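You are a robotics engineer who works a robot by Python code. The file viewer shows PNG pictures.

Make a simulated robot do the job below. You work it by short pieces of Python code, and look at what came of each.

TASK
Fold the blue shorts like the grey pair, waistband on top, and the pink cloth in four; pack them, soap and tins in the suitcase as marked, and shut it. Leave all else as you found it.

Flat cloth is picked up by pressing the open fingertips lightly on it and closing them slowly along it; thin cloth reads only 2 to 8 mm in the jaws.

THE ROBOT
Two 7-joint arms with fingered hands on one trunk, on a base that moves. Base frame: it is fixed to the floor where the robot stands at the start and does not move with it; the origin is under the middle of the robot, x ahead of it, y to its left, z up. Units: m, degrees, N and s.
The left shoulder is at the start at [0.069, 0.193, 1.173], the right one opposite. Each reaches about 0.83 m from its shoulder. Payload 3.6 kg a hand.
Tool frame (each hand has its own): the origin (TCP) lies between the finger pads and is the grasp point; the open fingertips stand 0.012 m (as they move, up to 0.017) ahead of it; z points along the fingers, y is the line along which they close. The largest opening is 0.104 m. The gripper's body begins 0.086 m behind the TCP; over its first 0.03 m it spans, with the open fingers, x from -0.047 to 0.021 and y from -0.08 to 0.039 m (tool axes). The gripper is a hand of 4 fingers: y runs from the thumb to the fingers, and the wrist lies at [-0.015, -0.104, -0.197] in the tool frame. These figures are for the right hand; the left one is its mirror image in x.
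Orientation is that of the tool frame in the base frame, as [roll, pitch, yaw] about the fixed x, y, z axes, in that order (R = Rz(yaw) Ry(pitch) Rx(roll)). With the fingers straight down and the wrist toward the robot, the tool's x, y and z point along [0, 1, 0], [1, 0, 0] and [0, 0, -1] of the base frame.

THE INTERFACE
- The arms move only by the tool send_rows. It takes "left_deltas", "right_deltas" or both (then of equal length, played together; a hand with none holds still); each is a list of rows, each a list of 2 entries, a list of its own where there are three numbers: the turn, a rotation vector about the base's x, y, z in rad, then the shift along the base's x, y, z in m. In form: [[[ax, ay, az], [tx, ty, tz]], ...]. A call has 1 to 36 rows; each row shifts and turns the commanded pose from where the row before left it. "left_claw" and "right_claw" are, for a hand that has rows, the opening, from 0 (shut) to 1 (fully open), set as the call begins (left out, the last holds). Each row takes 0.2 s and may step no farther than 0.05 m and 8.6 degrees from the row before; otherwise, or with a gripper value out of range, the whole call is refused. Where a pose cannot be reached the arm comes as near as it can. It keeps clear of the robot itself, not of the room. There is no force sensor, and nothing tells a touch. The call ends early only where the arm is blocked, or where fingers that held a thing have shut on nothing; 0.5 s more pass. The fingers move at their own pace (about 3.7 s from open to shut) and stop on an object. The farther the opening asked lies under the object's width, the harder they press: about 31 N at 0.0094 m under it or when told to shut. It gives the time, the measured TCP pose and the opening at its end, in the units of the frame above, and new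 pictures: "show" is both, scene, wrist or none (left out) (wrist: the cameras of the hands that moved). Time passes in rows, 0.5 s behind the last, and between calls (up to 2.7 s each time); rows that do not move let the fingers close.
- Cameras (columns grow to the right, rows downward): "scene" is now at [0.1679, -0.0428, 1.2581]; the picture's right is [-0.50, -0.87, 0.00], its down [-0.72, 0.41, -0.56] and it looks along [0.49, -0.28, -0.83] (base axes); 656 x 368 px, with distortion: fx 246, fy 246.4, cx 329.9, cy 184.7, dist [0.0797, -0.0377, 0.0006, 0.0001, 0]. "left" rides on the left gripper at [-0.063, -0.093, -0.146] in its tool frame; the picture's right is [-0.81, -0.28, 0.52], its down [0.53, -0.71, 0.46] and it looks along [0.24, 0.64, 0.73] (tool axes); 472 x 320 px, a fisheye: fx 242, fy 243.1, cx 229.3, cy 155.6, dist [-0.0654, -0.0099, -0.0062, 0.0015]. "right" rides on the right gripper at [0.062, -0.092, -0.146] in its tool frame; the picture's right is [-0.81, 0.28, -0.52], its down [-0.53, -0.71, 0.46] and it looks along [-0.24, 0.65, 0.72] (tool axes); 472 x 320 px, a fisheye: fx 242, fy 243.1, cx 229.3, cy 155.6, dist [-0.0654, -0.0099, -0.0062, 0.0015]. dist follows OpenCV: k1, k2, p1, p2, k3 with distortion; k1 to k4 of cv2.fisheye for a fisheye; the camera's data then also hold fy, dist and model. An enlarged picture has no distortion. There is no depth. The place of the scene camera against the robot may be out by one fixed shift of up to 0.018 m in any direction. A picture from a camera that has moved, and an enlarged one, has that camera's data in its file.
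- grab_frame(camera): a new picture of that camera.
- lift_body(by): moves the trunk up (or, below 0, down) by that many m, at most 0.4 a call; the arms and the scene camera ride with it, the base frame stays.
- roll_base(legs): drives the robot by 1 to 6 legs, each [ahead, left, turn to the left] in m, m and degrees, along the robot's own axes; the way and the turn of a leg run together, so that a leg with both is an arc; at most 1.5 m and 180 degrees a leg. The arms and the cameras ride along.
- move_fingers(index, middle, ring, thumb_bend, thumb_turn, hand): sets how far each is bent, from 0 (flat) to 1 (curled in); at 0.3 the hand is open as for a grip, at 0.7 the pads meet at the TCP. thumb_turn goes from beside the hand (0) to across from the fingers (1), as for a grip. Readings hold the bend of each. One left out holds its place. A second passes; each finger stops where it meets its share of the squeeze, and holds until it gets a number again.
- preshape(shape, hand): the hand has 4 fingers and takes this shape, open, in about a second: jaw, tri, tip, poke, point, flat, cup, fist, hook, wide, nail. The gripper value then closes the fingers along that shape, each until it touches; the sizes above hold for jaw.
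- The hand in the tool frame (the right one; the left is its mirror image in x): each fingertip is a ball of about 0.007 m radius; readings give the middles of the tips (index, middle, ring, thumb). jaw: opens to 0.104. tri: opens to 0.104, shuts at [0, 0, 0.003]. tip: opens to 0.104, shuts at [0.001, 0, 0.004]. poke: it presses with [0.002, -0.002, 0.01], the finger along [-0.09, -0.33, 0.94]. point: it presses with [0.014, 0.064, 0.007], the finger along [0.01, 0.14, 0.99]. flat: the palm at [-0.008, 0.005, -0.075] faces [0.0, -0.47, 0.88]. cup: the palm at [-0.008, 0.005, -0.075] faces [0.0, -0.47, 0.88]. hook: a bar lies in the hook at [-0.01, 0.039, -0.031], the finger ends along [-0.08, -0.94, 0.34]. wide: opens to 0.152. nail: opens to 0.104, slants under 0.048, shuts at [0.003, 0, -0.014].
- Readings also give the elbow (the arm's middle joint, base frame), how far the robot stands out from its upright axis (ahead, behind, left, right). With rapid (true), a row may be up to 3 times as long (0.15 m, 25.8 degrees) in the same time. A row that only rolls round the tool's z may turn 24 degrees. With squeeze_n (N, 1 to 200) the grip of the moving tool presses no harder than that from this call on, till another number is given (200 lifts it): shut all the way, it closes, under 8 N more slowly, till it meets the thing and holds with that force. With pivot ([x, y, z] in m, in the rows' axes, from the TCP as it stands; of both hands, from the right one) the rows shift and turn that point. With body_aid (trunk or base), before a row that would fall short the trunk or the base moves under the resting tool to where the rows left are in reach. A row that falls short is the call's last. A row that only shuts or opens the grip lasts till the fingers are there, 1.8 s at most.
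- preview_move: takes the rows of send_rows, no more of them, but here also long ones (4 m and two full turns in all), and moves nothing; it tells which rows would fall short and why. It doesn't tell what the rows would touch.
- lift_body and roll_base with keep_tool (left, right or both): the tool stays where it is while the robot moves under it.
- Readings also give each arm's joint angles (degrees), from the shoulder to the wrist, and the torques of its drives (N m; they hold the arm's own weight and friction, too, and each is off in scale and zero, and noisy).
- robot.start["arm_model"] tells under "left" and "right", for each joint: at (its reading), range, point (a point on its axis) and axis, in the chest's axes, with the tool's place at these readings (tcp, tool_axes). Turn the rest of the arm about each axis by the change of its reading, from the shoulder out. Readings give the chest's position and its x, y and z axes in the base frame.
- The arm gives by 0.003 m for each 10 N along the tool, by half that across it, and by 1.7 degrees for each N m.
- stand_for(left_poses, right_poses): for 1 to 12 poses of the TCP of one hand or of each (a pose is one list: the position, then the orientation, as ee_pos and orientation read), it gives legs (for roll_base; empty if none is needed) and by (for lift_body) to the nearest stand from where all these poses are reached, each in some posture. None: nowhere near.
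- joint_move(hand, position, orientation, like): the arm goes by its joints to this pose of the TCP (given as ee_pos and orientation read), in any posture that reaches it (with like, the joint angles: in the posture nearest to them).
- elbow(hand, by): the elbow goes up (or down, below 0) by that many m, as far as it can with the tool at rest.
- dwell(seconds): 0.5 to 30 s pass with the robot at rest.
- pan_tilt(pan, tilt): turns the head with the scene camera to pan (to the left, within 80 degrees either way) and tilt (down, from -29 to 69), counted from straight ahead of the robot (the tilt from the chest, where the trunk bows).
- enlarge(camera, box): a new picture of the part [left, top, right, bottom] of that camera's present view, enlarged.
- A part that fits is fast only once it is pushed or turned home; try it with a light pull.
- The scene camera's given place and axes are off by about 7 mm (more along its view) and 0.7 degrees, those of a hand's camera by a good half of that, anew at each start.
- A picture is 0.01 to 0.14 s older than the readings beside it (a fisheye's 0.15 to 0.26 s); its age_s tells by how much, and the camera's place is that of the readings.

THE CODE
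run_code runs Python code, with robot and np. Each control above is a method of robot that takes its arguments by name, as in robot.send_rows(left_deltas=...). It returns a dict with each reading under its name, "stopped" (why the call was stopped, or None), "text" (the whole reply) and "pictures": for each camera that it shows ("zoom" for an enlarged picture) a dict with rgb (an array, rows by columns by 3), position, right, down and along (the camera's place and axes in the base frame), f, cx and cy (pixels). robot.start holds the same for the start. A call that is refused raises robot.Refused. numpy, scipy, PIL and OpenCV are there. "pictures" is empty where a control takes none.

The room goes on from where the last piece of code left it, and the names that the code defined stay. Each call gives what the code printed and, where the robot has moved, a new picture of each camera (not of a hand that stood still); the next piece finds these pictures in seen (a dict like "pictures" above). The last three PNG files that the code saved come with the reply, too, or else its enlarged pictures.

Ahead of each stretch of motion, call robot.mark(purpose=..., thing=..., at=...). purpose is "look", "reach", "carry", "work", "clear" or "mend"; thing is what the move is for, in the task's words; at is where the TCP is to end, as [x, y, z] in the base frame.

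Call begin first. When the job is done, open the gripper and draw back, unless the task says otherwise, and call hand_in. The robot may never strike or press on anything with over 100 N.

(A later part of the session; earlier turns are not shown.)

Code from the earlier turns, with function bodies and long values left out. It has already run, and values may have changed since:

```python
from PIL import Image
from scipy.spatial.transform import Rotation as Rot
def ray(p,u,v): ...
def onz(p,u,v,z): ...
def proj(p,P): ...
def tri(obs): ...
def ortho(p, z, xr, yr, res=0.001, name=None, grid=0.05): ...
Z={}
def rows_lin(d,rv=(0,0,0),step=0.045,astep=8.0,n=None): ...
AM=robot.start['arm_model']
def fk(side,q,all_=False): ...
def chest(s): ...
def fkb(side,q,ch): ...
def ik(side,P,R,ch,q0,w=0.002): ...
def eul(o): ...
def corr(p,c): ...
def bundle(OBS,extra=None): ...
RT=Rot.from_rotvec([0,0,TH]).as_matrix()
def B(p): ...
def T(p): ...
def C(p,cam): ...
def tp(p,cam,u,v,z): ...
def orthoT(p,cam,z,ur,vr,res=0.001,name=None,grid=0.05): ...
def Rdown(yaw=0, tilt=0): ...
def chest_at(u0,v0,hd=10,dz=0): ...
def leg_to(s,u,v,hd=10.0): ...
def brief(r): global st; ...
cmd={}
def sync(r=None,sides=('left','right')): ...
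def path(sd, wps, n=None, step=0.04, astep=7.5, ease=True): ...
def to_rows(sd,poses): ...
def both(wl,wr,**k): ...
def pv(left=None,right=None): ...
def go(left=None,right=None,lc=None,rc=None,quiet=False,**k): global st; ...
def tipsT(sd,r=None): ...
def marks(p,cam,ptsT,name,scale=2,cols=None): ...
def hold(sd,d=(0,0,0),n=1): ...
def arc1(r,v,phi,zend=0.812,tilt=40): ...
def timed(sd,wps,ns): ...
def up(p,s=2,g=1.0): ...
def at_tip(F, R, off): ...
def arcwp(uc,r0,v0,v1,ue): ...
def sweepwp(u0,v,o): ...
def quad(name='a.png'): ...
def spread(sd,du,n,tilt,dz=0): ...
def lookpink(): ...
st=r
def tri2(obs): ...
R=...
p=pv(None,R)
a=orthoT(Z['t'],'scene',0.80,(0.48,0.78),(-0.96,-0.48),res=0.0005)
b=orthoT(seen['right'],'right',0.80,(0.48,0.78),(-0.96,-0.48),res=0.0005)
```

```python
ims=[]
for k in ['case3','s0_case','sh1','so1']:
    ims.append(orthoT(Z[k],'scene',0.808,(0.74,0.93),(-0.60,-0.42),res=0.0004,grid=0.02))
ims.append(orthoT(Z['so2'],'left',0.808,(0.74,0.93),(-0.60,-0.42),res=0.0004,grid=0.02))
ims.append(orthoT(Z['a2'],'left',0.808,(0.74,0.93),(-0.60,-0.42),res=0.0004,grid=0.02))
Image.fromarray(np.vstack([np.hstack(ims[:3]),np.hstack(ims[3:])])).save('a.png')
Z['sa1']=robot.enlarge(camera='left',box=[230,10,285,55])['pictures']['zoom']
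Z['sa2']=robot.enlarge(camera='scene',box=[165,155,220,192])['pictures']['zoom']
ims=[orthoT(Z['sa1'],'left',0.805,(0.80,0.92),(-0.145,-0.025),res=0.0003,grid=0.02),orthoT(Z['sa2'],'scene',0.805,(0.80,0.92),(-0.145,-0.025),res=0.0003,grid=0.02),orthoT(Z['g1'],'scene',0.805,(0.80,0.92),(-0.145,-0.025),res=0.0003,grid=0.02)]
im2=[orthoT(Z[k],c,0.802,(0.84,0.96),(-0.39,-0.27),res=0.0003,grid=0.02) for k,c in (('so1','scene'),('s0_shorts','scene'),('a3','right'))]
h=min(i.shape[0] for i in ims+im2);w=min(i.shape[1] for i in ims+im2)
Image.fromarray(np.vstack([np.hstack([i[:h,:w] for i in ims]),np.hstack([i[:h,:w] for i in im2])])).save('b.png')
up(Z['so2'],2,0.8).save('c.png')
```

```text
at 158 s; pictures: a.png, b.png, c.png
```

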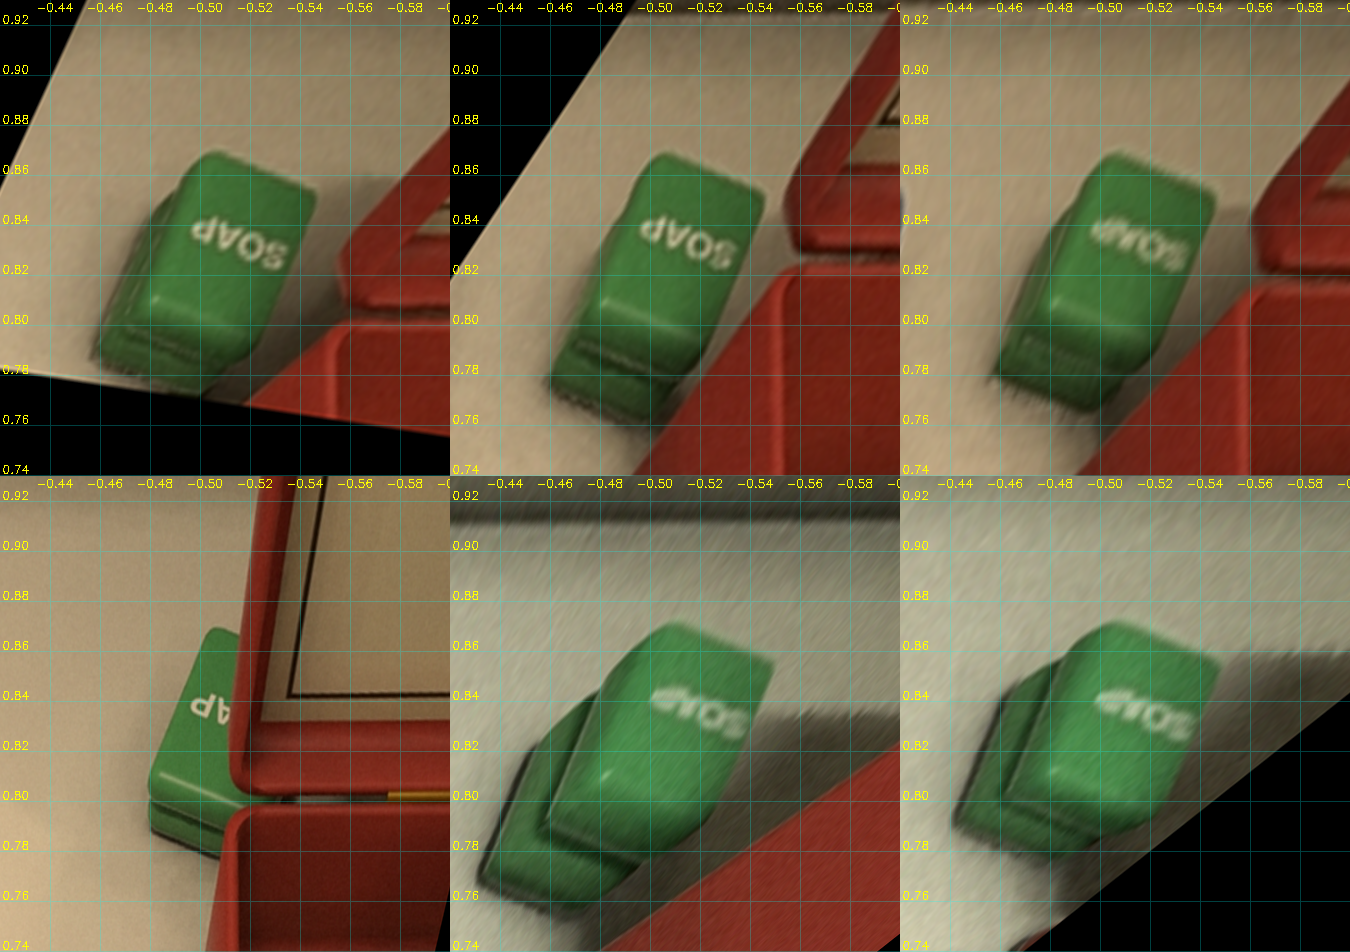

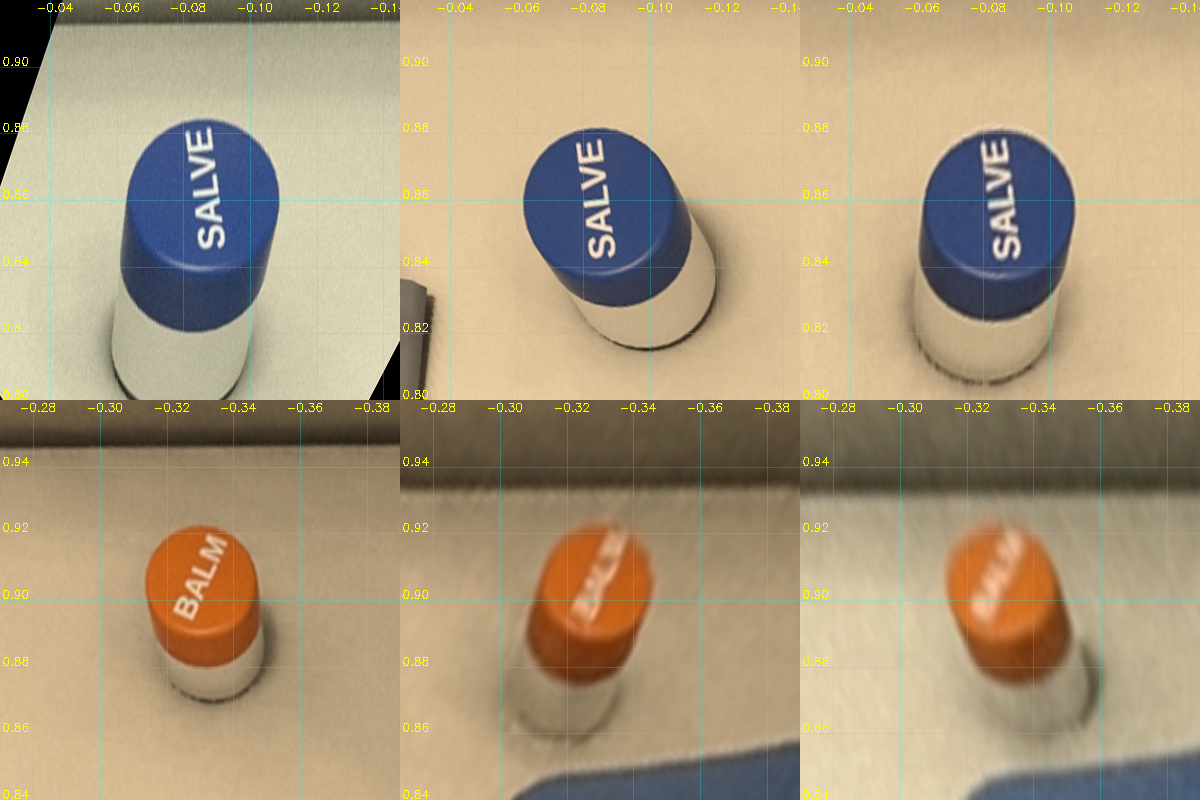

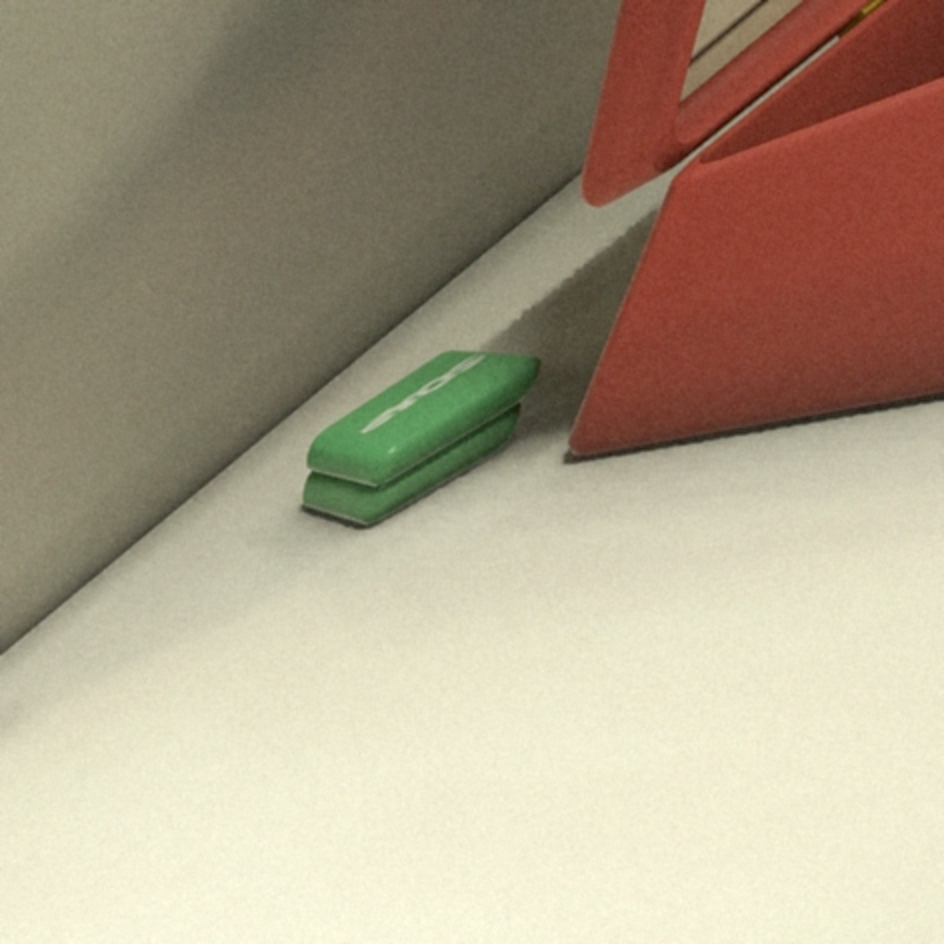

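```python
def Rh(yaw=0,tilt=0,roll=0):
    # roll>0: the top of the hand leans to the hand's left
    return RT@Rot.from_euler('z',yaw,degrees=True).as_matrix()@Rot.from_euler('x',-roll,degrees=True).as_matrix()@Rot.from_euler('y',-tilt,degrees=True).as_matrix()@np.array([[0,1,0],[1,0,0],[0,0,-1.]]).T
def hand_balls(sd,op):
    h=op/2+0.007;f=op/0.104;b=[]
    for x,dz in ((0.006,0),(-0.011,0),(-0.028,-0.004)):
        tip=np.array([x,h,0.004+dz]);pip=np.array([x*1.15,0.028+0.036*f,-0.028+dz-0.004*f]);mcp=np.array([x*1.25+0.002,0.034,-0.072])
        for t in np.linspace(0,1,4): b.append((tip+(pip-tip)*t,0.0075+0.002*t))
        for t in np.linspace(0.3,1,3): b.append((pip+(mcp-pip)*t,0.0095))
    tip=np.array([0,-h,0.003]);ip=np.array([0,-0.024-0.034*f,-0.012-0.006*f]);mp=np.array([0,-0.038-0.010*f,-0.045-0.004*f]);cm=np.array([0,-0.033-0.004*f,-0.075])
    for t in np.linspace(0,1,3): b.append((tip+(ip-tip)*t,0.008+0.003*t))
    for t in np.linspace(0.3,1,3): b.append((ip+(mp-ip)*t,0.011+0.003*t))
    b.append(((mp+cm)/2,0.019));b.append((cm,0.019))
    for x in (0.008,-0.012,-0.031):
        for y,z in ((0.022,-0.085),(0.002,-0.10),(-0.02,-0.115)): b.append((np.array([x,y,z]),0.016))
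    b+=[(np.array([-0.013,-0.045,-0.128]),0.034),(np.array([-0.015,-0.071,-0.153]),0.04),(np.array([-0.015,-0.104,-0.197]),0.06),(np.array([0.062,-0.092,-0.146]),0.022)]
    m=np.array([-1,1,1]) if sd=='left' else np.ones(3)
    return np.array([p*m for p,_ in b]),np.array([r_ for _,r_ in b])
def box(lo,hi): lo=np.array(lo,float);hi=np.array(hi,float);return ((lo+hi)/2,(hi-lo)/2,np.eye(3))
HINGE=np.array([0.764,0,0.853])
def lidbox(ang):
    a=np.radians(ang);e1=np.array([-np.cos(a),0,np.sin(a)]);e3=np.array([np.sin(a),0,np.cos(a)]);e2=np.cross(e3,e1)
    return (HINGE+e1*0.134+e3*0.014+[0,-0.721,0],np.array([0.134,0.219,0.014]),np.array([e1,e2,e3]).T)
OB={'lid':lidbox(102.4),'left':box([0.495,-0.508,0.78],[0.762,-0.502,0.853]),'right':box([0.495,-0.94,0.78],[0.762,-0.933,0.853]),'front':box([0.495,-0.94,0.78],[0.502,-0.502,0.853]),'back':box([0.756,-0.94,0.78],[0.762,-0.502,0.853]),
 'div':box([0.5,-0.764,0.78],[0.757,-0.76,0.832]),'cross':box([0.589,-0.933,0.78],[0.593,-0.764,0.832]),'floor':box([0.5,-0.935,0.70],[0.757,-0.505,0.786]),'table':box([0.375,-0.95,0.70],[0.96,0.225,0.7805]),'wall':box([0.965,-2,0],[1.1,2,2])}
def sdist(P,bx):
    c,h,A=bx;d=np.abs((P-c)@A)-h
    return np.linalg.norm(np.maximum(d,0),axis=1)+np.minimum(d.max(1),0)
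def clear(sd,pT,R,op,ob=None,lim=0.015):
    P,rad=hand_balls(sd,op);W=np.array(pT)+P@(RT.T@R).T;out={}
    for k,bx in (ob or OB).items():
        d=sdist(W,bx)-rad
        if d.min()<lim: out[k]=(round(float(d.min()),4),int(d.argmin()))
    return out
for roll in (25,32,40):
    for yaw in (-23,-30):
        print(roll,yaw,clear('right',[0.833,-0.508,0.798],Rh(yaw,1,roll),0.088))
for u0,v0 in ((0.20,-0.30),(0.22,-0.30),(0.22,-0.25)):
    ch=chest_at(u0,v0);print('stand',u0,v0)
    for sd,p_,R_ in (('right',[0.833,-0.508,0.798],Rh(-23,1,35)),('right',[0.905,-0.33,0.797],Rh(0,3,0)),('right',[0.555,-0.87,0.803],Rh(90,-8,20)),('right',[0.555,-0.87,0.90],Rh(90,-8,20)),('left',[0.859,-0.085,0.80],Rh(0,1,0))):
        q,e,a,pts=ik(sd,B(p_),R_,ch,[70,30,-50,70,40,-60,0])
        fa=T(pts[5])+(T(pts[3])-T(pts[5]))*0.3
        print(' ',sd,p_,np.round(q),round(e,4),'wrist',T(pts[5]),'forearm-lid',round(float(sdist(fa[None],OB['lid'])[0]-0.07),3))
```

```text
25 -23 {'lid': (0.0095, 37), 'table': (0.0046, 0)}
25 -30 {'lid': (0.0125, 37), 'table': (0.0046, 0)}
32 -23 {'table': (0.0042, 0)}
32 -30 {'table': (0.0042, 0)}
40 -23 {'table': (0.0038, 0)}
40 -30 {'table': (0.0038, 0)}
stand 0.2 -0.3
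  right [0.833, -0.508, 0.798] [ 82.  11. -61.  56.   1. -92.  48.] 0.0 wrist [ 0.7727 -0.374   0.9667] forearm-lid 0.051
  right [0.905, -0.33, 0.797] [ 83.   2. -49.  48.  16. -57.  40.] 0.0 wrist [ 0.7904 -0.345   0.9886] forearm-lid 0.07
  right [0.555, -0.87, 0.803] [  55.   90.  -63.   66.  146.  -62. -145.] 0.0 wrist [ 0.4973 -0.9461  1.0053] forearm-lid 0.292
  right [0.555, -0.87, 0.9] [  29.   55.   41.   75.   79. -112. -119.] 0.0 wrist [ 0.4973 -0.9461  1.1023] forearm-lid 0.298
  left [0.859, -0.085, 0.8] [ 71.  29. -40.  74.  29. -62.  27.] 0.0 wrist [ 0.7512 -0.07    0.9955] forearm-lid 0.407
stand 0.22 -0.3
  right [0.833, -0.508, 0.798] [ 79.  14. -59.  64.  -1. -97.  49.] 0.0 wrist [ 0.7727 -0.374   0.9667] forearm-lid 0.045
  right [0.905, -0.33, 0.797] [ 79.   5. -48.  58.  13. -62.  41.] 0.0 wrist [ 0.7904 -0.345   0.9886] forearm-lid 0.064
  right [0.555, -0.87, 0.803] [  65.   93.  -77.   70.  150.  -60. -148.] 0.0 wrist [ 0.4973 -0.9461  1.0053] forearm-lid 0.291
  right [0.555, -0.87, 0.9] [  25.   54.   46.   78.   79. -114. -119.] 0.0 wrist [ 0.4973 -0.9461  1.1023] forearm-lid 0.295
  left [0.859, -0.085, 0.8] [ 67.  31. -38.  80.  28. -64.  29.] 0.0 wrist [ 0.7512 -0.07    0.9955] forearm-lid 0.41
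stand 0.22 -0.25
  right [0.833, -0.508, 0.798] [ 77.  20. -57.  68.  -0. -94.  46.] 0.0 wrist [ 0.7727 -0.374   0.9667] forearm-lid 0.051
  right [0.905, -0.33, 0.797] [ 77.  11. -46.  63.  16. -62.  37.] 0.0 wrist [ 0.7904 -0.345   0.9886] forearm-lid 0.069
  right [0.555, -0.87, 0.803] [  28.   61.   25.   49.   85.  -97. -140.] 0.0 wrist [ 0.4973 -0.9461  1.0053] forearm-lid 0.278
  right [0.555, -0.87, 0.9] [  31.   61.   40.   60.   78. -112. -130.] 0.0 wrist [ 0.4973 -0.9461  1.1023] forearm-lid 0.292
  left [0.859, -0.085, 0.8] [ 68.  26. -40.  81.  23. -67.  33.] 0.0 wrist [ 0.7512 -0.07    0.9955] forearm-lid 0.415
at 158 s; pictures: none, as the robot has not moved
```

```python
robot.mark(purpose='reach',thing='soap',at=list(B([0.833,-0.508,0.798])))
lg=leg_to(st,0.21,-0.345);print(lg)
r=robot.roll_base(legs=[lg]);brief(r)
print([l for l in r['text'].split('\n') if 'cut' in l or 'bump' in l])
r=robot.lift_body(by=-0.11,keep_tool='both');brief(r);sync()
print(r['chest position'],r['chest axes'],r['trunk travel left (down, up)'],[l for l in r['text'].split('\n') if 'cut' in l or 'bump' in l])
```

```text
[0.03062182328295507, 0.07755371094269985, -0.09999999999999964]
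t 159.9 stopped None
left T [0.5355 0.1268 0.8744] ori [180.0, 0.2, 99.8] open 0.0651 q [-42.3, 70.8, 25.5, 105.6, 59.3, -26.4, 14.8] elbowT [0.1775 0.1484 1.212 ]
right T [ 0.6602 -0.7222  0.9556] ori [-179.8, -0.1, 99.8] open 0.0381 q [46.4, 79.6, -50.6, 108.2, 53.0, -44.8, 38.9] elbowT [ 0.295 -0.838  1.228]
base [ 0.208  -0.3431] 9.7 out [0.51, 0.26, 0.58, 0.56]
[]
t 162.1 stopped None
left T [0.5353 0.1265 0.8759] ori [179.9, 0.2, 99.8] open 0.0651 q [-49.0, 58.1, 65.3, 122.5, 74.7, -44.8, 3.8] elbowT [0.1456 0.1287 1.12  ]
right T [ 0.6596 -0.7227  0.957 ] ori [-179.9, 0.0, 99.8] open 0.0381 q [59.7, 97.0, -36.9, 122.4, 70.3, -50.8, 37.7] elbowT [ 0.2903 -0.8473  1.193 ]
base [ 0.2081 -0.3429] 9.7 out [0.51, 0.26, 0.56, 0.57]
[0.3193, -0.2917, 1.1726] [[0.8654, 0.1516, -0.4776], [-0.1726, 0.985, 0.0], [0.4705, 0.0824, 0.8786]] [-0.397, 0.139] []
at 162 s; pictures: scene, right, left
```

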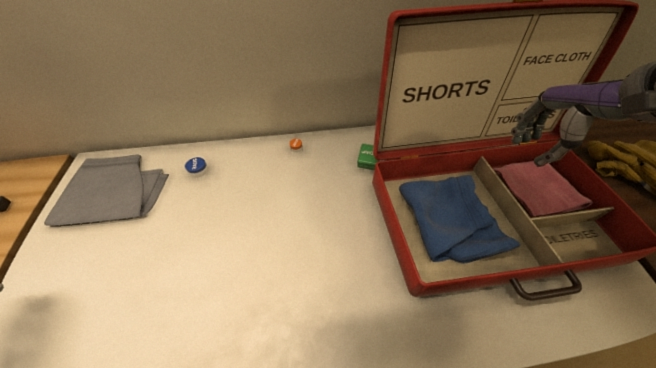

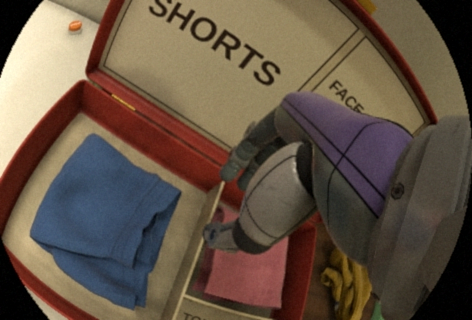

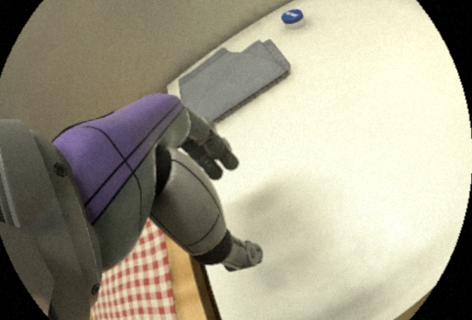

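```python
Rso=Rh(-23,1,33);Pso=np.array([0.832,-0.509,0.798]);zso=T(Rso[:,2])
pre=Pso-0.05*zso;print(pre)
R=timed('right',[([0.67,-0.52,0.94],Rh(-8,0,10)),([0.77,-0.43,0.895],Rh(-20,1,28)),(pre,Rso)],[6,4,4])
L=timed('left',[([0.70,0.02,0.885],Rdown(0,0)),([0.82,-0.065,0.87],Rdown(0,1)),([0.859,-0.085,0.845],Rdown(0,1))],[6,4,4])
p=pv(L,R)
def check(sd,poses,op,ob=None,every=1,q=None):
    q=q or st[sd+'_joint angles']
    for i,(P_,R__) in enumerate(poses):
        q,e,a,pts=ik(sd,P_,R__,chest(st),q)
        w,el=T(pts[5]),T(pts[3]);fa=np.array([w+(el-w)*t for t in (0.3,0.6,1.0)])
        d={k:round(float((sdist(fa,b_)-[0.07,0.05,0.06]).min()),3) for k,b_ in (ob or OB).items()};d={k:v for k,v in d.items() if v<0.04}
        c=clear(sd,T(P_),R__,op,ob)
        if c or d or e>0.001 or i%4==0: print(i,np.round(q),round(e,4),c,'arm',d)
check('right',R+[(B(Pso),Rso)],0.09)
```

```text
[ 0.8418 -0.4836  0.8399]
every row is in reach
left fingertips at the last pose, as now bent (base frame): [[0.9, 0.066, 0.84], [0.898, 0.083, 0.84], [0.896, 0.099, 0.844], [0.821, 0.061, 0.84]]
right fingertips at the last pose, as now bent (base frame): [[0.94, -0.333, 0.832], [0.936, -0.346, 0.842], [0.934, -0.358, 0.853], [0.888, -0.326, 0.835]]
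0 [ 62.  89. -35. 128.  62. -63.  46.] 0.0 {} arm {}
4 [  78.   52.  -49.  135.   38. -106.   62.] 0.0 {} arm {}
8 [ 102.   21.  -83.  100.   36. -114.   76.] 0.0 {} arm {}
12 [ 102.    9.  -89.   65.   32. -101.   66.] 0.0 {} arm {}
14 [ 98.  13. -91.  61.  29. -93.  67.] 0.0 {'table': (0.0041, 0)} arm {'lid': 0.034}
at 162 s; pictures: scene
```

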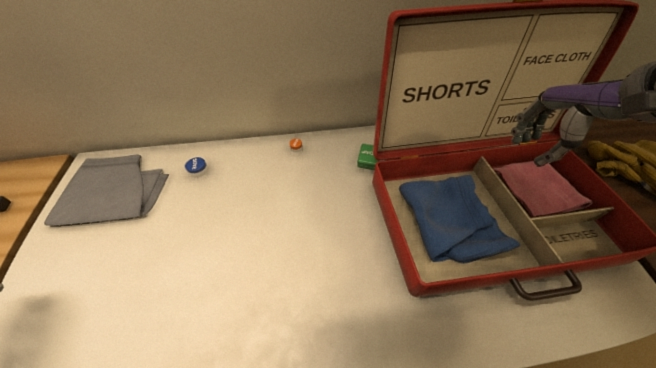

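```python
r=go(L,R,lc=0.64,rc=0.84,show='both')
print(tipsT('left'),tipsT('right'))
Z['h2']=robot.enlarge(camera='right',box=[120,110,320,320])['pictures']['zoom']
Z['h1']=robot.enlarge(camera='left',box=[180,110,360,300])['pictures']['zoom']
e1=np.array([np.cos(np.radians(-23)),np.sin(np.radians(-23)),0]);e2=np.array([-e1[1],e1[0],0]);cs=np.array([0.831,-0.513,0.808])
sb=[cs+e1*a*0.0335+e2*b*0.023+[0,0,dz] for a in (-1,1) for b in (-1,1) for dz in (-0.004,-0.027)]
t=tipsT('right');g=t+(Pso-T(cmd['right'][0]))
marks(Z['h2'],'right',list(t)+list(g)+sb,'a.png',cols=[(255,0,0)]*4+[(255,255,0)]*4+[(0,0,255)]*8)
t=tipsT('left');g=t+[0,0,-0.044]
marks(Z['h1'],'left',list(t)+list(g)+[np.array([0.859+0.023*np.cos(a),-0.085+0.023*np.sin(a),0.805]) for a in np.linspace(0,6.28,13)],'b.png',cols=[(255,0,0)]*4+[(0,160,0)]*4+[(255,255,0)]*13);
```

```text
left T [ 0.859  -0.0854  0.8438] err mm [ 0.  -0.4 -1.2] deg [-0.1  0.  -0.1] open 0.0681 bend [0.44, 0.44, 0.44, 0.44, 0.99]
   q [-54.8, 136.1, 55.3, 81.8, 62.4, -34.0, 60.5] tau [20.22, 0.08, 4.94, -2.38, -0.14, 0.46, 0.08] elbow [0.5244 0.0487 1.174 ] tips [[-0.0067, 0.0398, 0.0045], [0.0112, 0.0416, 0.004], [0.0265, 0.0408, 0.0], [-0.0001, -0.0412, 0.0031]]
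right T [ 0.8425 -0.4832  0.8389] err mm [ 0.7  0.4 -1. ] deg [ 0.3 -0.1  0.1] open 0.0884 bend [0.36, 0.37, 0.37, 0.37, 0.98]
   q [104.8, 9.1, -96.1, 59.2, 37.2, -94.6, 67.0] tau [18.54, -0.8, 4.37, 1.24, -0.61, -0.27, 0.28] elbow [ 0.5841 -0.5569  1.085 ] tips [[0.0072, 0.0504, 0.0039], [-0.0105, 0.0494, 0.0035], [-0.0281, 0.0509, -0.0004], [-0.0005, -0.0516, 0.0036]]
t 165.4
[[ 0.8989 -0.0921  0.84  ]
 [ 0.9007 -0.0742  0.8405]
 [ 0.8999 -0.0589  0.8445]
 [ 0.8179 -0.0854  0.84  ]] [[ 0.8907 -0.4988  0.8325]
 [ 0.884  -0.5119  0.8424]
 [ 0.8804 -0.5242  0.8552]
 [ 0.7939 -0.4658  0.8354]]
at 165 s; pictures: scene, right, left, a.png, b.png
```

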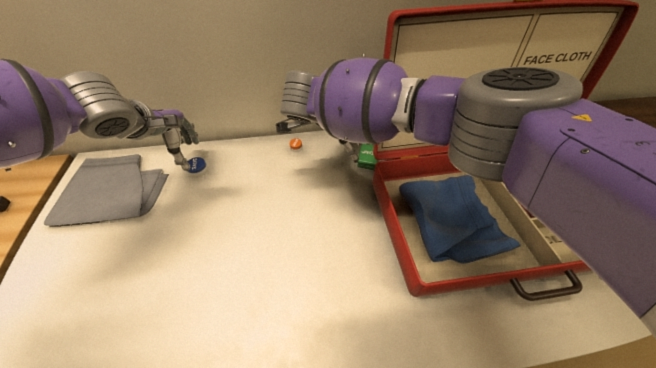

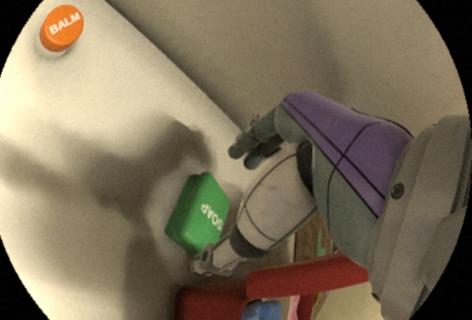

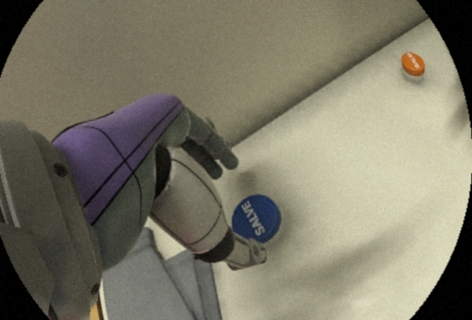

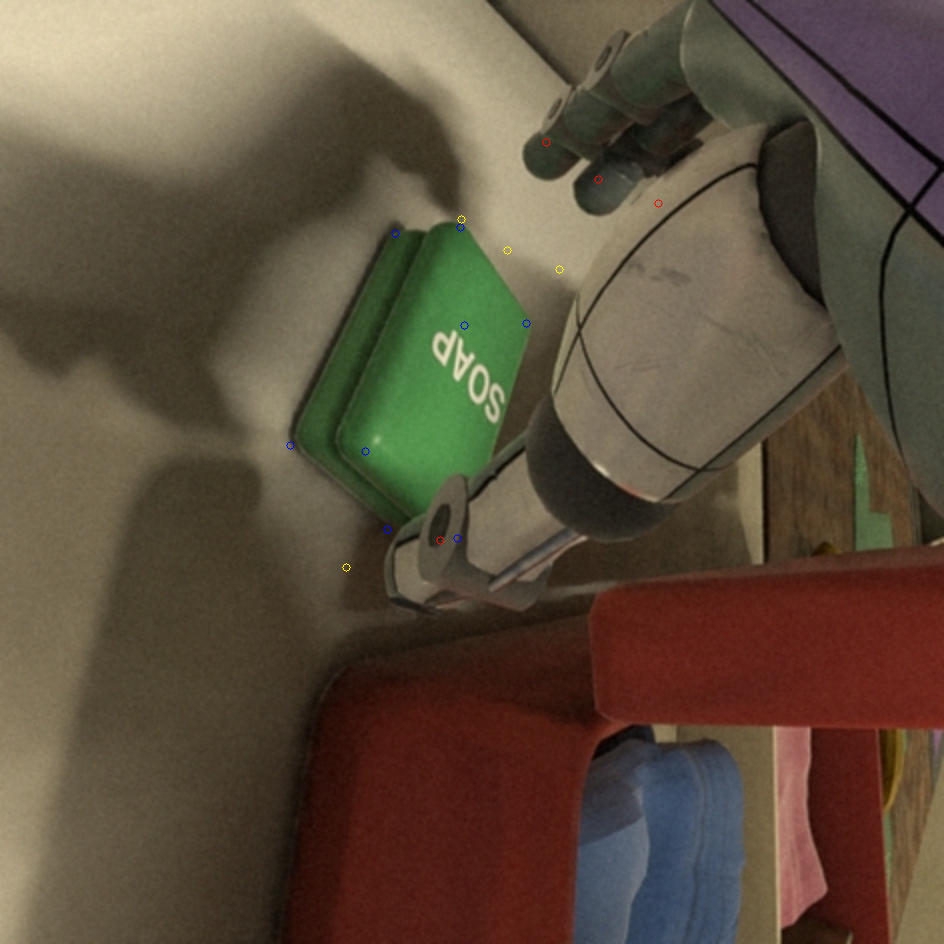

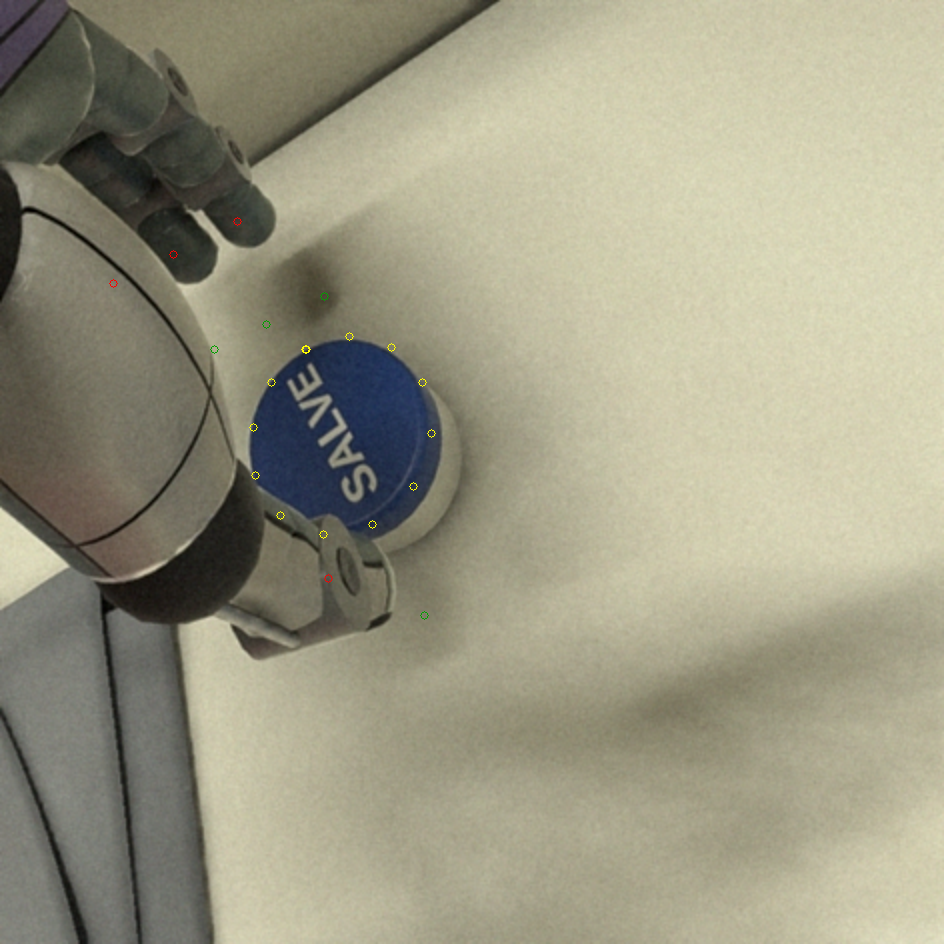

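```python
Pso=np.array([0.8315,-0.509,0.7975])
R=timed('right',[(Pso,Rso)],[4]);R=path('right',[(Pso,Rso)],n=4)
L=path('left',[([0.859,-0.086,0.802],Rdown(0,1))],n=4)
r=go(L,R,quiet=True)
ok=all(np.abs(np.array(r[sd+'_ee_pos'])-cmd[sd][0]).max()<0.003 for sd in ('left','right'))
if ok:
    r=go(hold('left',n=6),hold('right',n=6),lc=0,rc=0,squeeze_n=12,show='wrist')
print(tipsT('left'),tipsT('right'))
Z['h2']=robot.enlarge(camera='right',box=[150,120,320,300])['pictures']['zoom']
Z['h1']=robot.enlarge(camera='left',box=[170,120,320,280])['pictures']['zoom']
```

```text
left T [ 0.8589 -0.086   0.8011] err mm [-0.1  0.  -0.9] deg [-0.1  0.  -0.1] open 0.0681 bend [0.44, 0.44, 0.44, 0.44, 0.99]
right T [ 0.832 -0.509  0.796] err mm [ 0.5  0.  -1.5] deg [ 0.4 -0.2  0.2] open 0.0884 bend [0.36, 0.37, 0.37, 0.37, 0.98]
t 166.6
left T [ 0.8588 -0.0858  0.8011] err mm [-0.2  0.2 -0.9] deg [-0.1  0.  -0.1] open 0.0366 bend [0.58, 0.57, 0.63, 0.55, 1.0]
   q [-60.4, 138.4, 55.0, 77.7, 57.4, -30.3, 64.9] tau [20.27, -0.21, 4.66, -2.0, -0.13, 0.39, 0.09] elbow [0.5319 0.0392 1.15  ] tips [[-0.0058, 0.0234, 0.0044], [0.0113, 0.0239, 0.0038], [0.0268, 0.0164, 0.0007], [-0.0006, -0.0309, 0.0027]]
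right T [ 0.8319 -0.5091  0.7957] err mm [ 0.4 -0.1 -1.8] deg [ 0.2 -0.2  0.2] open 0.064 bend [0.46, 0.45, 0.46, 0.45, 0.99]
   q [100.5, 12.7, -97.1, 61.1, 34.2, -91.3, 69.5] tau [18.67, -1.61, 4.8, 1.32, -0.55, -0.21, 0.22] elbow [ 0.5758 -0.5757  1.062 ] tips [[0.0062, 0.0386, 0.0041], [-0.0111, 0.039, 0.0041], [-0.0276, 0.0377, 0.0003], [0.0011, -0.0398, 0.0029]]
t 169.3
[[ 0.8823 -0.0917  0.7971]
 [ 0.8828 -0.0746  0.7977]
 [ 0.8753 -0.0591  0.8006]
 [ 0.828  -0.0864  0.7979]] [[ 0.8689 -0.521   0.7895]
 [ 0.8636 -0.5346  0.7989]
 [ 0.8577 -0.545   0.811 ]
 [ 0.7949 -0.4946  0.792 ]]
at 169 s; pictures: scene, right, left, 301_zoom.png, 302_zoom.png
```

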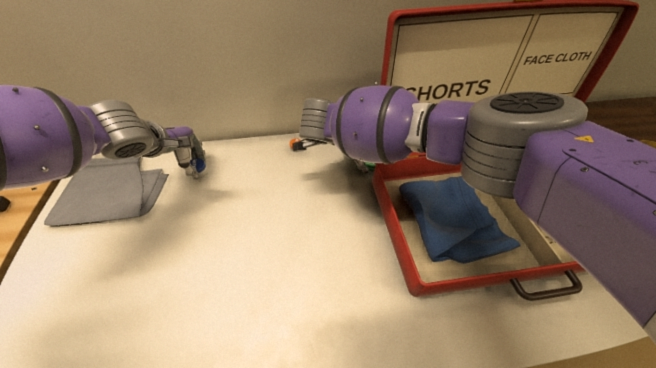

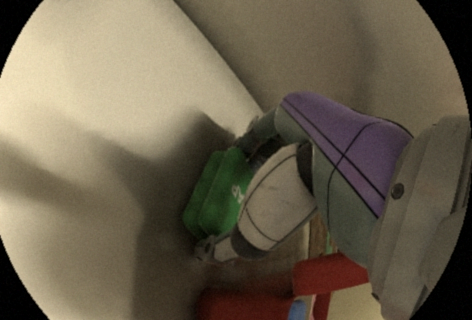

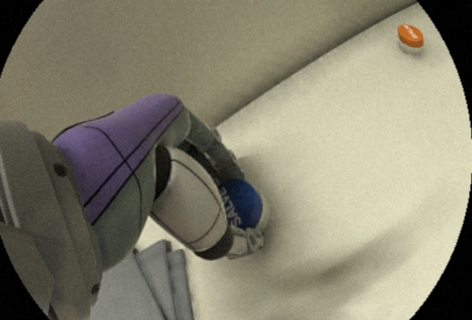

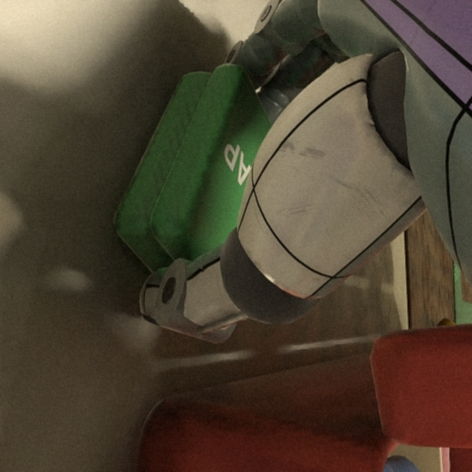

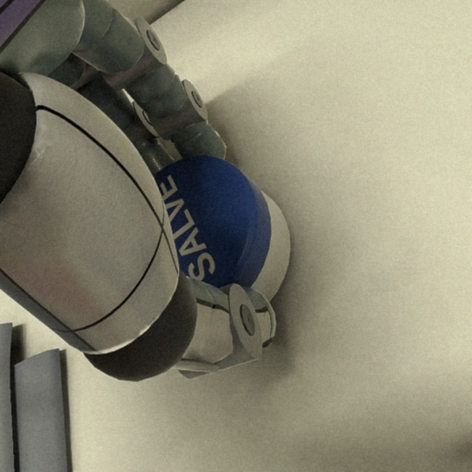

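```python
cir=lambda c,r_,z,n=17:[np.array([c[0]+r_*np.cos(a),c[1]+r_*np.sin(a),z]) for a in np.linspace(0,6.283,n)]
marks(Z['h1'],'left',cir((0.855,-0.086),0.023,0.805)+cir((0.855,-0.086),0.0215,0.781),'b.png',cols=[(255,255,0)]*17+[(255,0,0)]*17)
marks(Z['h2'],'right',sb,'a.png',cols=[(255,255,0),(255,0,0)]*4)
Z['t']=robot.enlarge(camera='scene',box=[170,135,225,190])['pictures']['zoom'];up(Z['t'],1).save('c.png')
```

```text
at 169 s; pictures: b.png, a.png, c.png
```

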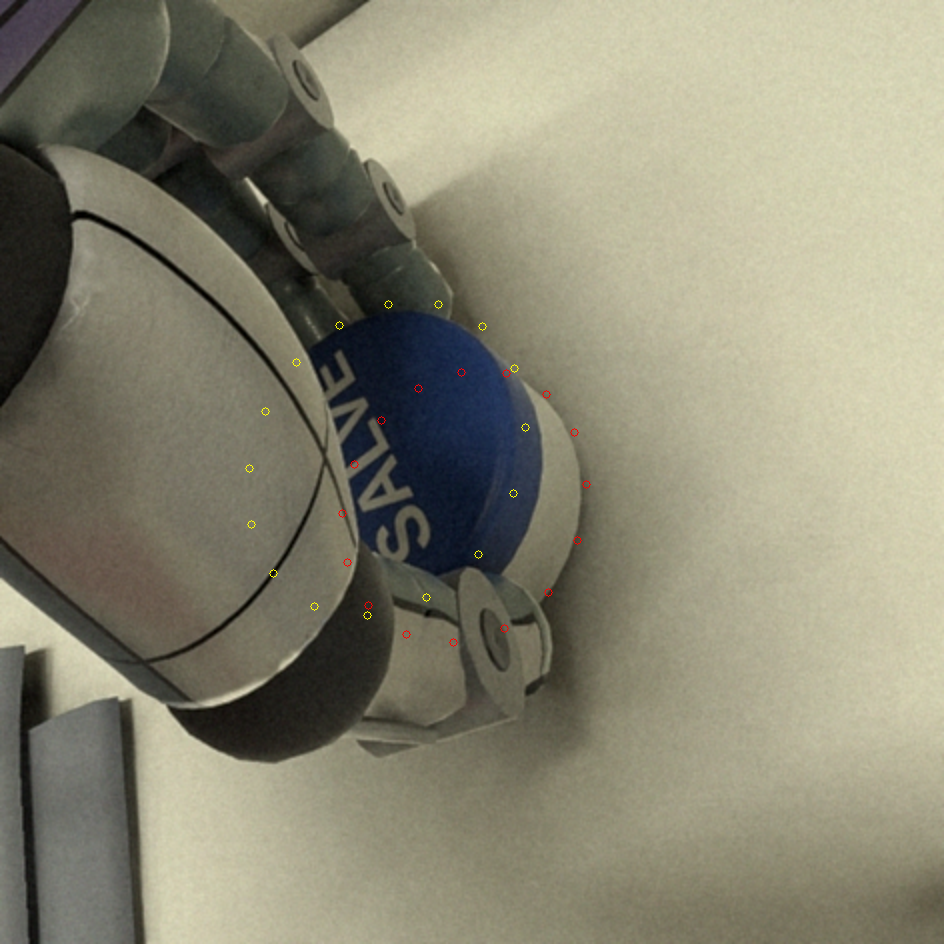

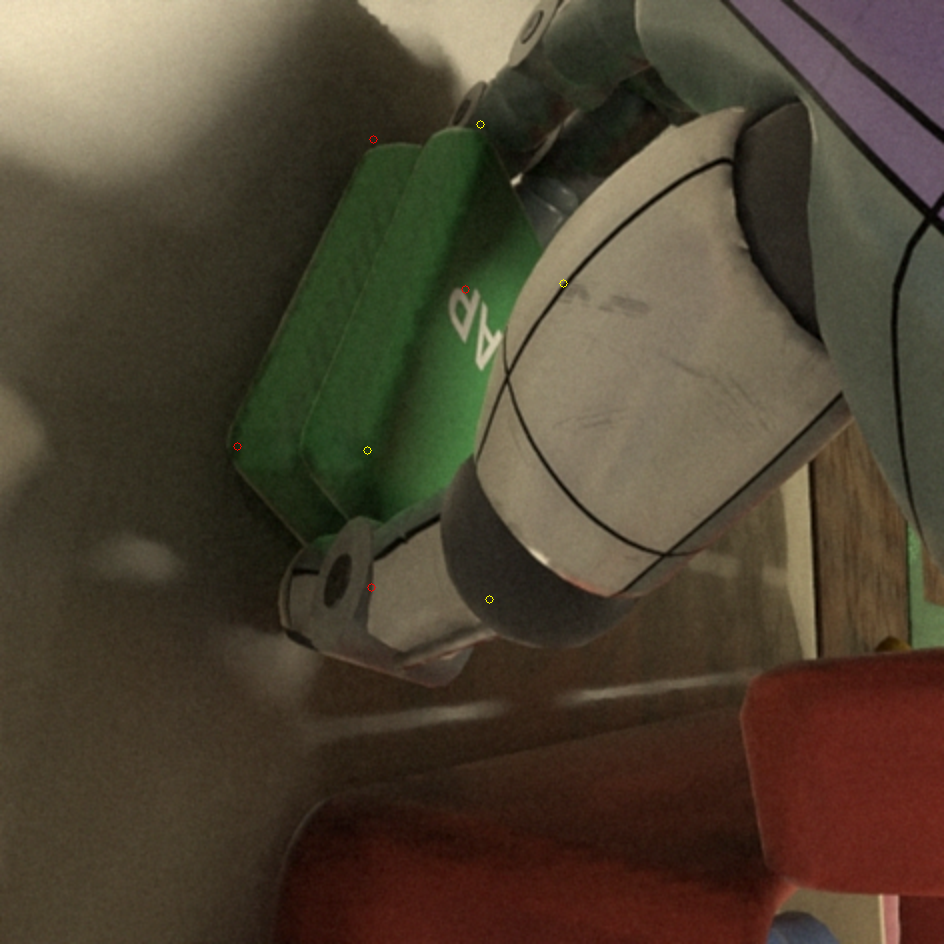

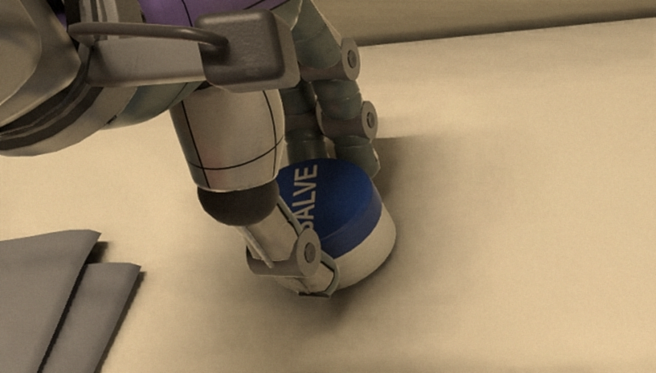

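```python
Pm=T(st['right_ee_pos']);Rm=RT.T@eul(st['right_orientation'])
cs=np.array([0.830,-0.512,0.7943])
SOAP=np.array([cs+e1*a*0.031+e2*b*0.020+[0,0,c*0.0095] for a in (-1,1) for b in (-1,1) for c in (-1,1)])
SOAPt=(SOAP-Pm)@Rm   # corner balls (radius 0.004) in the tool frame
def soapW(pT,R): return np.array(pT)+SOAPt@(RT.T@R).T
def clear_obj(W,rad,lim=0.012): return {k:round(float(sdist(W,b_).min()-rad),4) for k,b_ in OB.items() if sdist(W,b_).min()-rad<lim}
for roll in (33,25,18):
  for tilt in (0,-7):
    for u in (0.55,0.556):
        R_=Rh(90,tilt,roll);p_=np.array([u,-0.865,0.81]);p_[2]+=0.7875-(soapW(p_,R_)[:,2].min()-0.004)
        W=soapW(p_,R_)
        print(roll,tilt,p_,clear('right',p_,R_,0.074,lim=0.008),'soap',clear_obj(W,0.004,0.006),W.mean(0))
```

```text
33 0 [ 0.55  -0.865  0.803] {'front': (-0.0044, 27), 'floor': (0.0029, 0)} soap {'floor': 0.0015} [ 0.5534 -0.8657  0.8016]
33 0 [ 0.556 -0.865  0.803] {'front': (-0.0009, 6), 'cross': (0.002, 14), 'floor': (0.0029, 0)} soap {'cross': 0.0051, 'floor': 0.0015} [ 0.5594 -0.8657  0.8016]
33 -7 [ 0.55   -0.865   0.8061] {'front': (-0.0043, 27), 'cross': (0.0051, 14), 'floor': (0.0015, 0), 'table': (0.007, 0)} soap {'floor': 0.0015} [ 0.5534 -0.8661  0.8048]
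33 -7 [ 0.556  -0.865   0.8061] {'front': (0.0008, 6), 'cross': (-0.0009, 14), 'floor': (0.0015, 0), 'table': (0.007, 0)} soap {'cross': 0.0033, 'floor': 0.0015} [ 0.5594 -0.8661  0.8048]
25 0 [ 0.55  -0.865  0.806] {'front': (0.0047, 27), 'cross': (0.0061, 14), 'floor': (0.0063, 0)} soap {'floor': 0.0015} [ 0.5532 -0.8657  0.8041]
25 0 [ 0.556 -0.865  0.806] {'cross': (0.0001, 14), 'floor': (0.0063, 0)} soap {'cross': 0.0044, 'floor': 0.0015} [ 0.5592 -0.8657  0.8041]
25 -7 [ 0.55   -0.865   0.8091] {'front': (0.0066, 27), 'cross': (0.0039, 14), 'floor': (0.0046, 0)} soap {'floor': 0.0015} [ 0.5532 -0.8661  0.8074]
25 -7 [ 0.556  -0.865   0.8091] {'cross': (-0.0021, 14), 'floor': (0.0046, 0)} soap {'cross': 0.0029, 'floor': 0.0015} [ 0.5592 -0.8661  0.8074]
18 0 [ 0.55   -0.865   0.8086] {'cross': (0.0049, 14)} soap {'floor': 0.0015} [ 0.553  -0.8657  0.8063]
18 0 [ 0.556  -0.865   0.8086] {'cross': (-0.0011, 14)} soap {'cross': 0.0041, 'floor': 0.0015} [ 0.559  -0.8657  0.8063]
18 -7 [ 0.55   -0.865   0.8119] {'cross': (0.0032, 14), 'floor': (0.0076, 0)} soap {'floor': 0.0015} [ 0.5529 -0.8661  0.8097]
18 -7 [ 0.556  -0.865   0.8119] {'cross': (-0.0028, 14), 'floor': (0.0076, 0)} soap {'cross': 0.0029, 'floor': 0.0015} [ 0.5589 -0.8661  0.8097]
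at 169 s; pictures: none, as the robot has not moved
```

```python
Rpl=Rh(90,-5,20);Ppl=np.array([0.547,-0.872,0.81]);Ppl[2]+=0.7878-(soapW(Ppl,Rpl)[:,2].min()-0.004)
print(Ppl,clear('right',Ppl,Rpl,0.074,lim=0.01),clear_obj(soapW(Ppl,Rpl),0.004))
R=timed('right',[(Pso-0.035*zso,Rso),([0.80,-0.445,0.885],Rh(-18,0,29)),([0.665,-0.48,0.925],Rh(15,0,16)),([0.565,-0.70,0.935],Rh(62,-3,14)),([0.547,-0.865,0.90],Rh(90,-5,17)),([0.547,-0.872,0.86],Rpl)],[2,3,6,7,6,3])
L=timed('left',[([0.857,-0.086,0.835],None),([0.79,-0.06,0.89],Rdown(-8,0)),([0.66,-0.02,0.925],Rdown(-30,0))],[2,4,7]);L+=[L[-1]]*(len(R)-len(L))
sv=dict(cmd);cmd['right']=R[-1];R2=path('right',[(Ppl,Rpl)],n=4);cmd.update(sv)
p=pv(L+[L[-1]]*4,R+R2)
check('right',R+R2,0.064)
print([ (i,clear_obj(soapW(T(P_),R_),0.004)) for i,(P_,R_) in enumerate(R) if clear_obj(soapW(T(P_),R_),0.004)])
```

```text
[ 0.547  -0.872   0.8105] {'right': (0.0034, 23), 'front': (0.0097, 5), 'cross': (0.0069, 14), 'floor': (0.0076, 0)} {'floor': 0.0018, 'table': 0.0073}
right hand would fall short: row 14, 15 (row 14: joint 4 at its end (1 is at the shoulder); short by 0.026 m and 4.0 degrees; another posture of the arm reaches the last pose; with body_aid the robot looks for a place from which the rows are in reach)
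left fingertips at the last pose, as now bent (base frame): [[0.673, 0.081, 0.92], [0.68, 0.097, 0.92], [0.679, 0.114, 0.924], [0.624, 0.105, 0.921]]
right fingertips at the last pose, as now bent (base frame): [[0.681, -0.727, 0.8], [0.696, -0.724, 0.806], [0.711, -0.722, 0.815], [0.696, -0.804, 0.809]]
0 [102.  11. -97.  60.  35. -92.  68.] 0.0 {} arm {'lid': 0.037}
4 [ 108.   14.  -92.   80.   39. -104.   72.] 0.0 {} arm {}
6 [ 108.   25.  -91.  101.   40. -103.   71.] 0.0 {'lid': (0.0147, 14)} arm {}
7 [ 109.   31.  -90.  112.   40. -102.   71.] 0.0 {'lid': (0.0134, 14)} arm {}
8 [ 108.   37.  -89.  121.   41. -100.   70.] 0.0 {} arm {}
12 [114.  66. -95. 143.  44. -74.  51.] 0.0006 {} arm {}
13 [ 162.   69. -146.  143.   49.  -51.   47.] 0.0054 {} arm {}
14 [ 167.   89. -146.  143.   61.  -54.   16.] 0.003 {} arm {}
16 [ 163.  112. -131.  135.   85.  -65.  -32.] 0.0 {} arm {}
20 [ 166.  116. -125.  107.  105.  -84.  -84.] 0.0 {} arm {}
24 [ 168.  111. -133.   86.  109.  -89. -114.] 0.0 {} arm {}
27 [ 169.  113. -139.   84.  109.  -84. -120.] 0.0 {'right': (0.0115, 22)} arm {}
28 [ 169.  113. -142.   82.  111.  -81. -122.] 0.0 {'right': (0.0066, 23), 'cross': (0.0093, 14)} arm {}
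29 [ 169.  112. -146.   81.  112.  -78. -124.] 0.0 {'right': (0.0066, 23), 'front': (0.0125, 5), 'cross': (0.007, 14), 'floor': (0.0147, 0)} arm {}
30 [ 163.  108. -146.   80.  118.  -73. -127.] 0.0 {'right': (0.0066, 23), 'front': (0.0097, 5), 'cross': (0.007, 14), 'floor': (0.008, 0), 'table': (0.0135, 0)} arm {}
[(1, {'lid': 0.0109})]
at 169 s; pictures: scene
```

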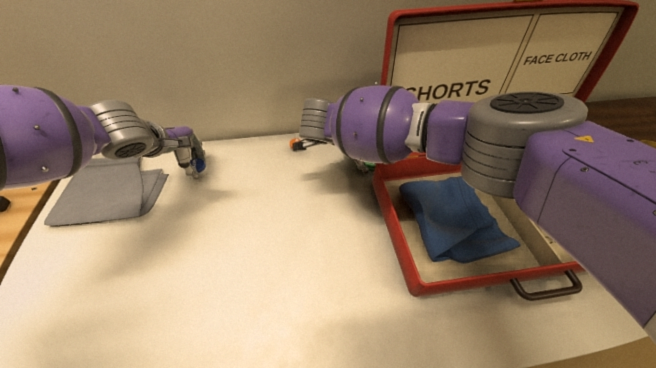

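```python
def postures(sd,pT,R,ch=None,n=40):
    ch=ch or chest(st);lo,hi=np.array(AM[sd]['range']).T;out=[];rng=np.random.default_rng(0)
    for _ in range(n):
        q,e,a,pts=ik(sd,B(pT),R,ch,lo+(hi-lo)*rng.uniform(0.1,0.9,7))
        if e<0.001 and a<0.5: out.append((float(np.minimum(q-lo,hi-q).min()),np.round(q),np.round(T(pts[3]),2)))
    return sorted(out,key=lambda o:-o[0])
for o in postures('right',Ppl,Rpl)[:8]: print(o)
R=timed('right',[(Pso-0.035*zso,Rso),([0.80,-0.435,0.885],Rh(-18,0,29)),([0.685,-0.45,0.915],Rh(15,-3,14)),([0.665,-0.64,0.915],Rh(60,-8,6)),([0.60,-0.82,0.905],Rh(88,-8,10)),([0.547,-0.872,0.87],Rpl)],[2,3,6,7,6,4])
L=timed('left',[([0.857,-0.086,0.835],None),([0.79,-0.06,0.89],Rdown(-8,0)),([0.66,-0.02,0.925],Rdown(-30,0))],[2,4,7]);L+=[L[-1]]*(len(R)-len(L))
sv=dict(cmd);cmd['right']=R[-1];R2=path('right',[(Ppl,Rpl)],n=4);cmd.update(sv)
p=pv(L+[L[-1]]*4,R+R2)
check('right',R+R2,0.064)
```

```text
(50.21118492422451, array([ 76.,  97., -85.,  80., -32.,  58.,  38.]), array([ 0.28, -0.85,  1.17]))
(50.195571986730926, array([ 75.,  97., -84.,  80., -32.,  58.,  38.]), array([ 0.28, -0.85,  1.17]))
(50.108919823854436, array([ 70.,  97., -80.,  80., -31.,  58.,  37.]), array([ 0.28, -0.85,  1.17]))
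(47.670165003159426, array([ 34.,  99., -51.,  80., -21.,  55.,  31.]), array([ 0.3 , -0.85,  1.19]))
(47.515864265707336, array([ 33.,  99., -50.,  80., -20.,  55.,  30.]), array([ 0.3 , -0.85,  1.19]))
(44.18213151447604, array([ 16., 103., -39.,  80., -11.,  53.,  25.]), array([ 0.31, -0.84,  1.21]))
(43.12076008380049, array([  99.,   97., -104.,   80.,  -37.,   60.,   41.]), array([ 0.27, -0.85,  1.16]))
(41.821747969399055, array([-16.,  72.,  33.,  80., -62.,  73.,  53.]), array([ 0.24, -0.84,  1.09]))
every row is in reach
left fingertips at the last pose, as now bent (base frame): [[0.673, 0.081, 0.92], [0.68, 0.097, 0.92], [0.679, 0.114, 0.924], [0.624, 0.105, 0.921]]
right fingertips at the last pose, as now bent (base frame): [[0.681, -0.727, 0.8], [0.696, -0.724, 0.805], [0.711, -0.722, 0.815], [0.696, -0.803, 0.809]]
0 [102.  11. -97.  60.  35. -92.  68.] 0.0 {} arm {'lid': 0.037}
4 [ 108.   13.  -92.   78.   39. -104.   72.] 0.0 {} arm {}
8 [ 108.   33.  -88.  117.   42. -100.   70.] 0.0 {} arm {}
12 [107.  53. -86. 129.  50. -77.  47.] 0.0 {} arm {}
16 [107.  77. -84. 118.  85. -56. -14.] 0.0 {} arm {}
20 [104.  88. -83. 102. 112. -63. -70.] 0.0 {} arm {}
24 [ 103.   96.  -86.   88.  125.  -72. -108.] 0.0 {} arm {}
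28 [ 102.  101.  -97.   84.  137.  -66. -131.] 0.0 {'right': (0.0148, 21)} arm {}
29 [ 101.  100. -100.   83.  139.  -63. -135.] 0.0 {'right': (0.0071, 23), 'cross': (0.0121, 14)} arm {}
30 [ 100.   98. -103.   81.  142.  -61. -138.] 0.0 {'right': (0.0066, 23), 'front': (0.0132, 5), 'cross': (0.007, 14)} arm {}
31 [  99.   97. -104.   80.  143.  -60. -139.] 0.0 {'right': (0.0066, 23), 'front': (0.0097, 5), 'cross': (0.007, 14), 'floor': (0.008, 0), 'table': (0.0135, 0)} arm {}
at 169 s; pictures: scene
```

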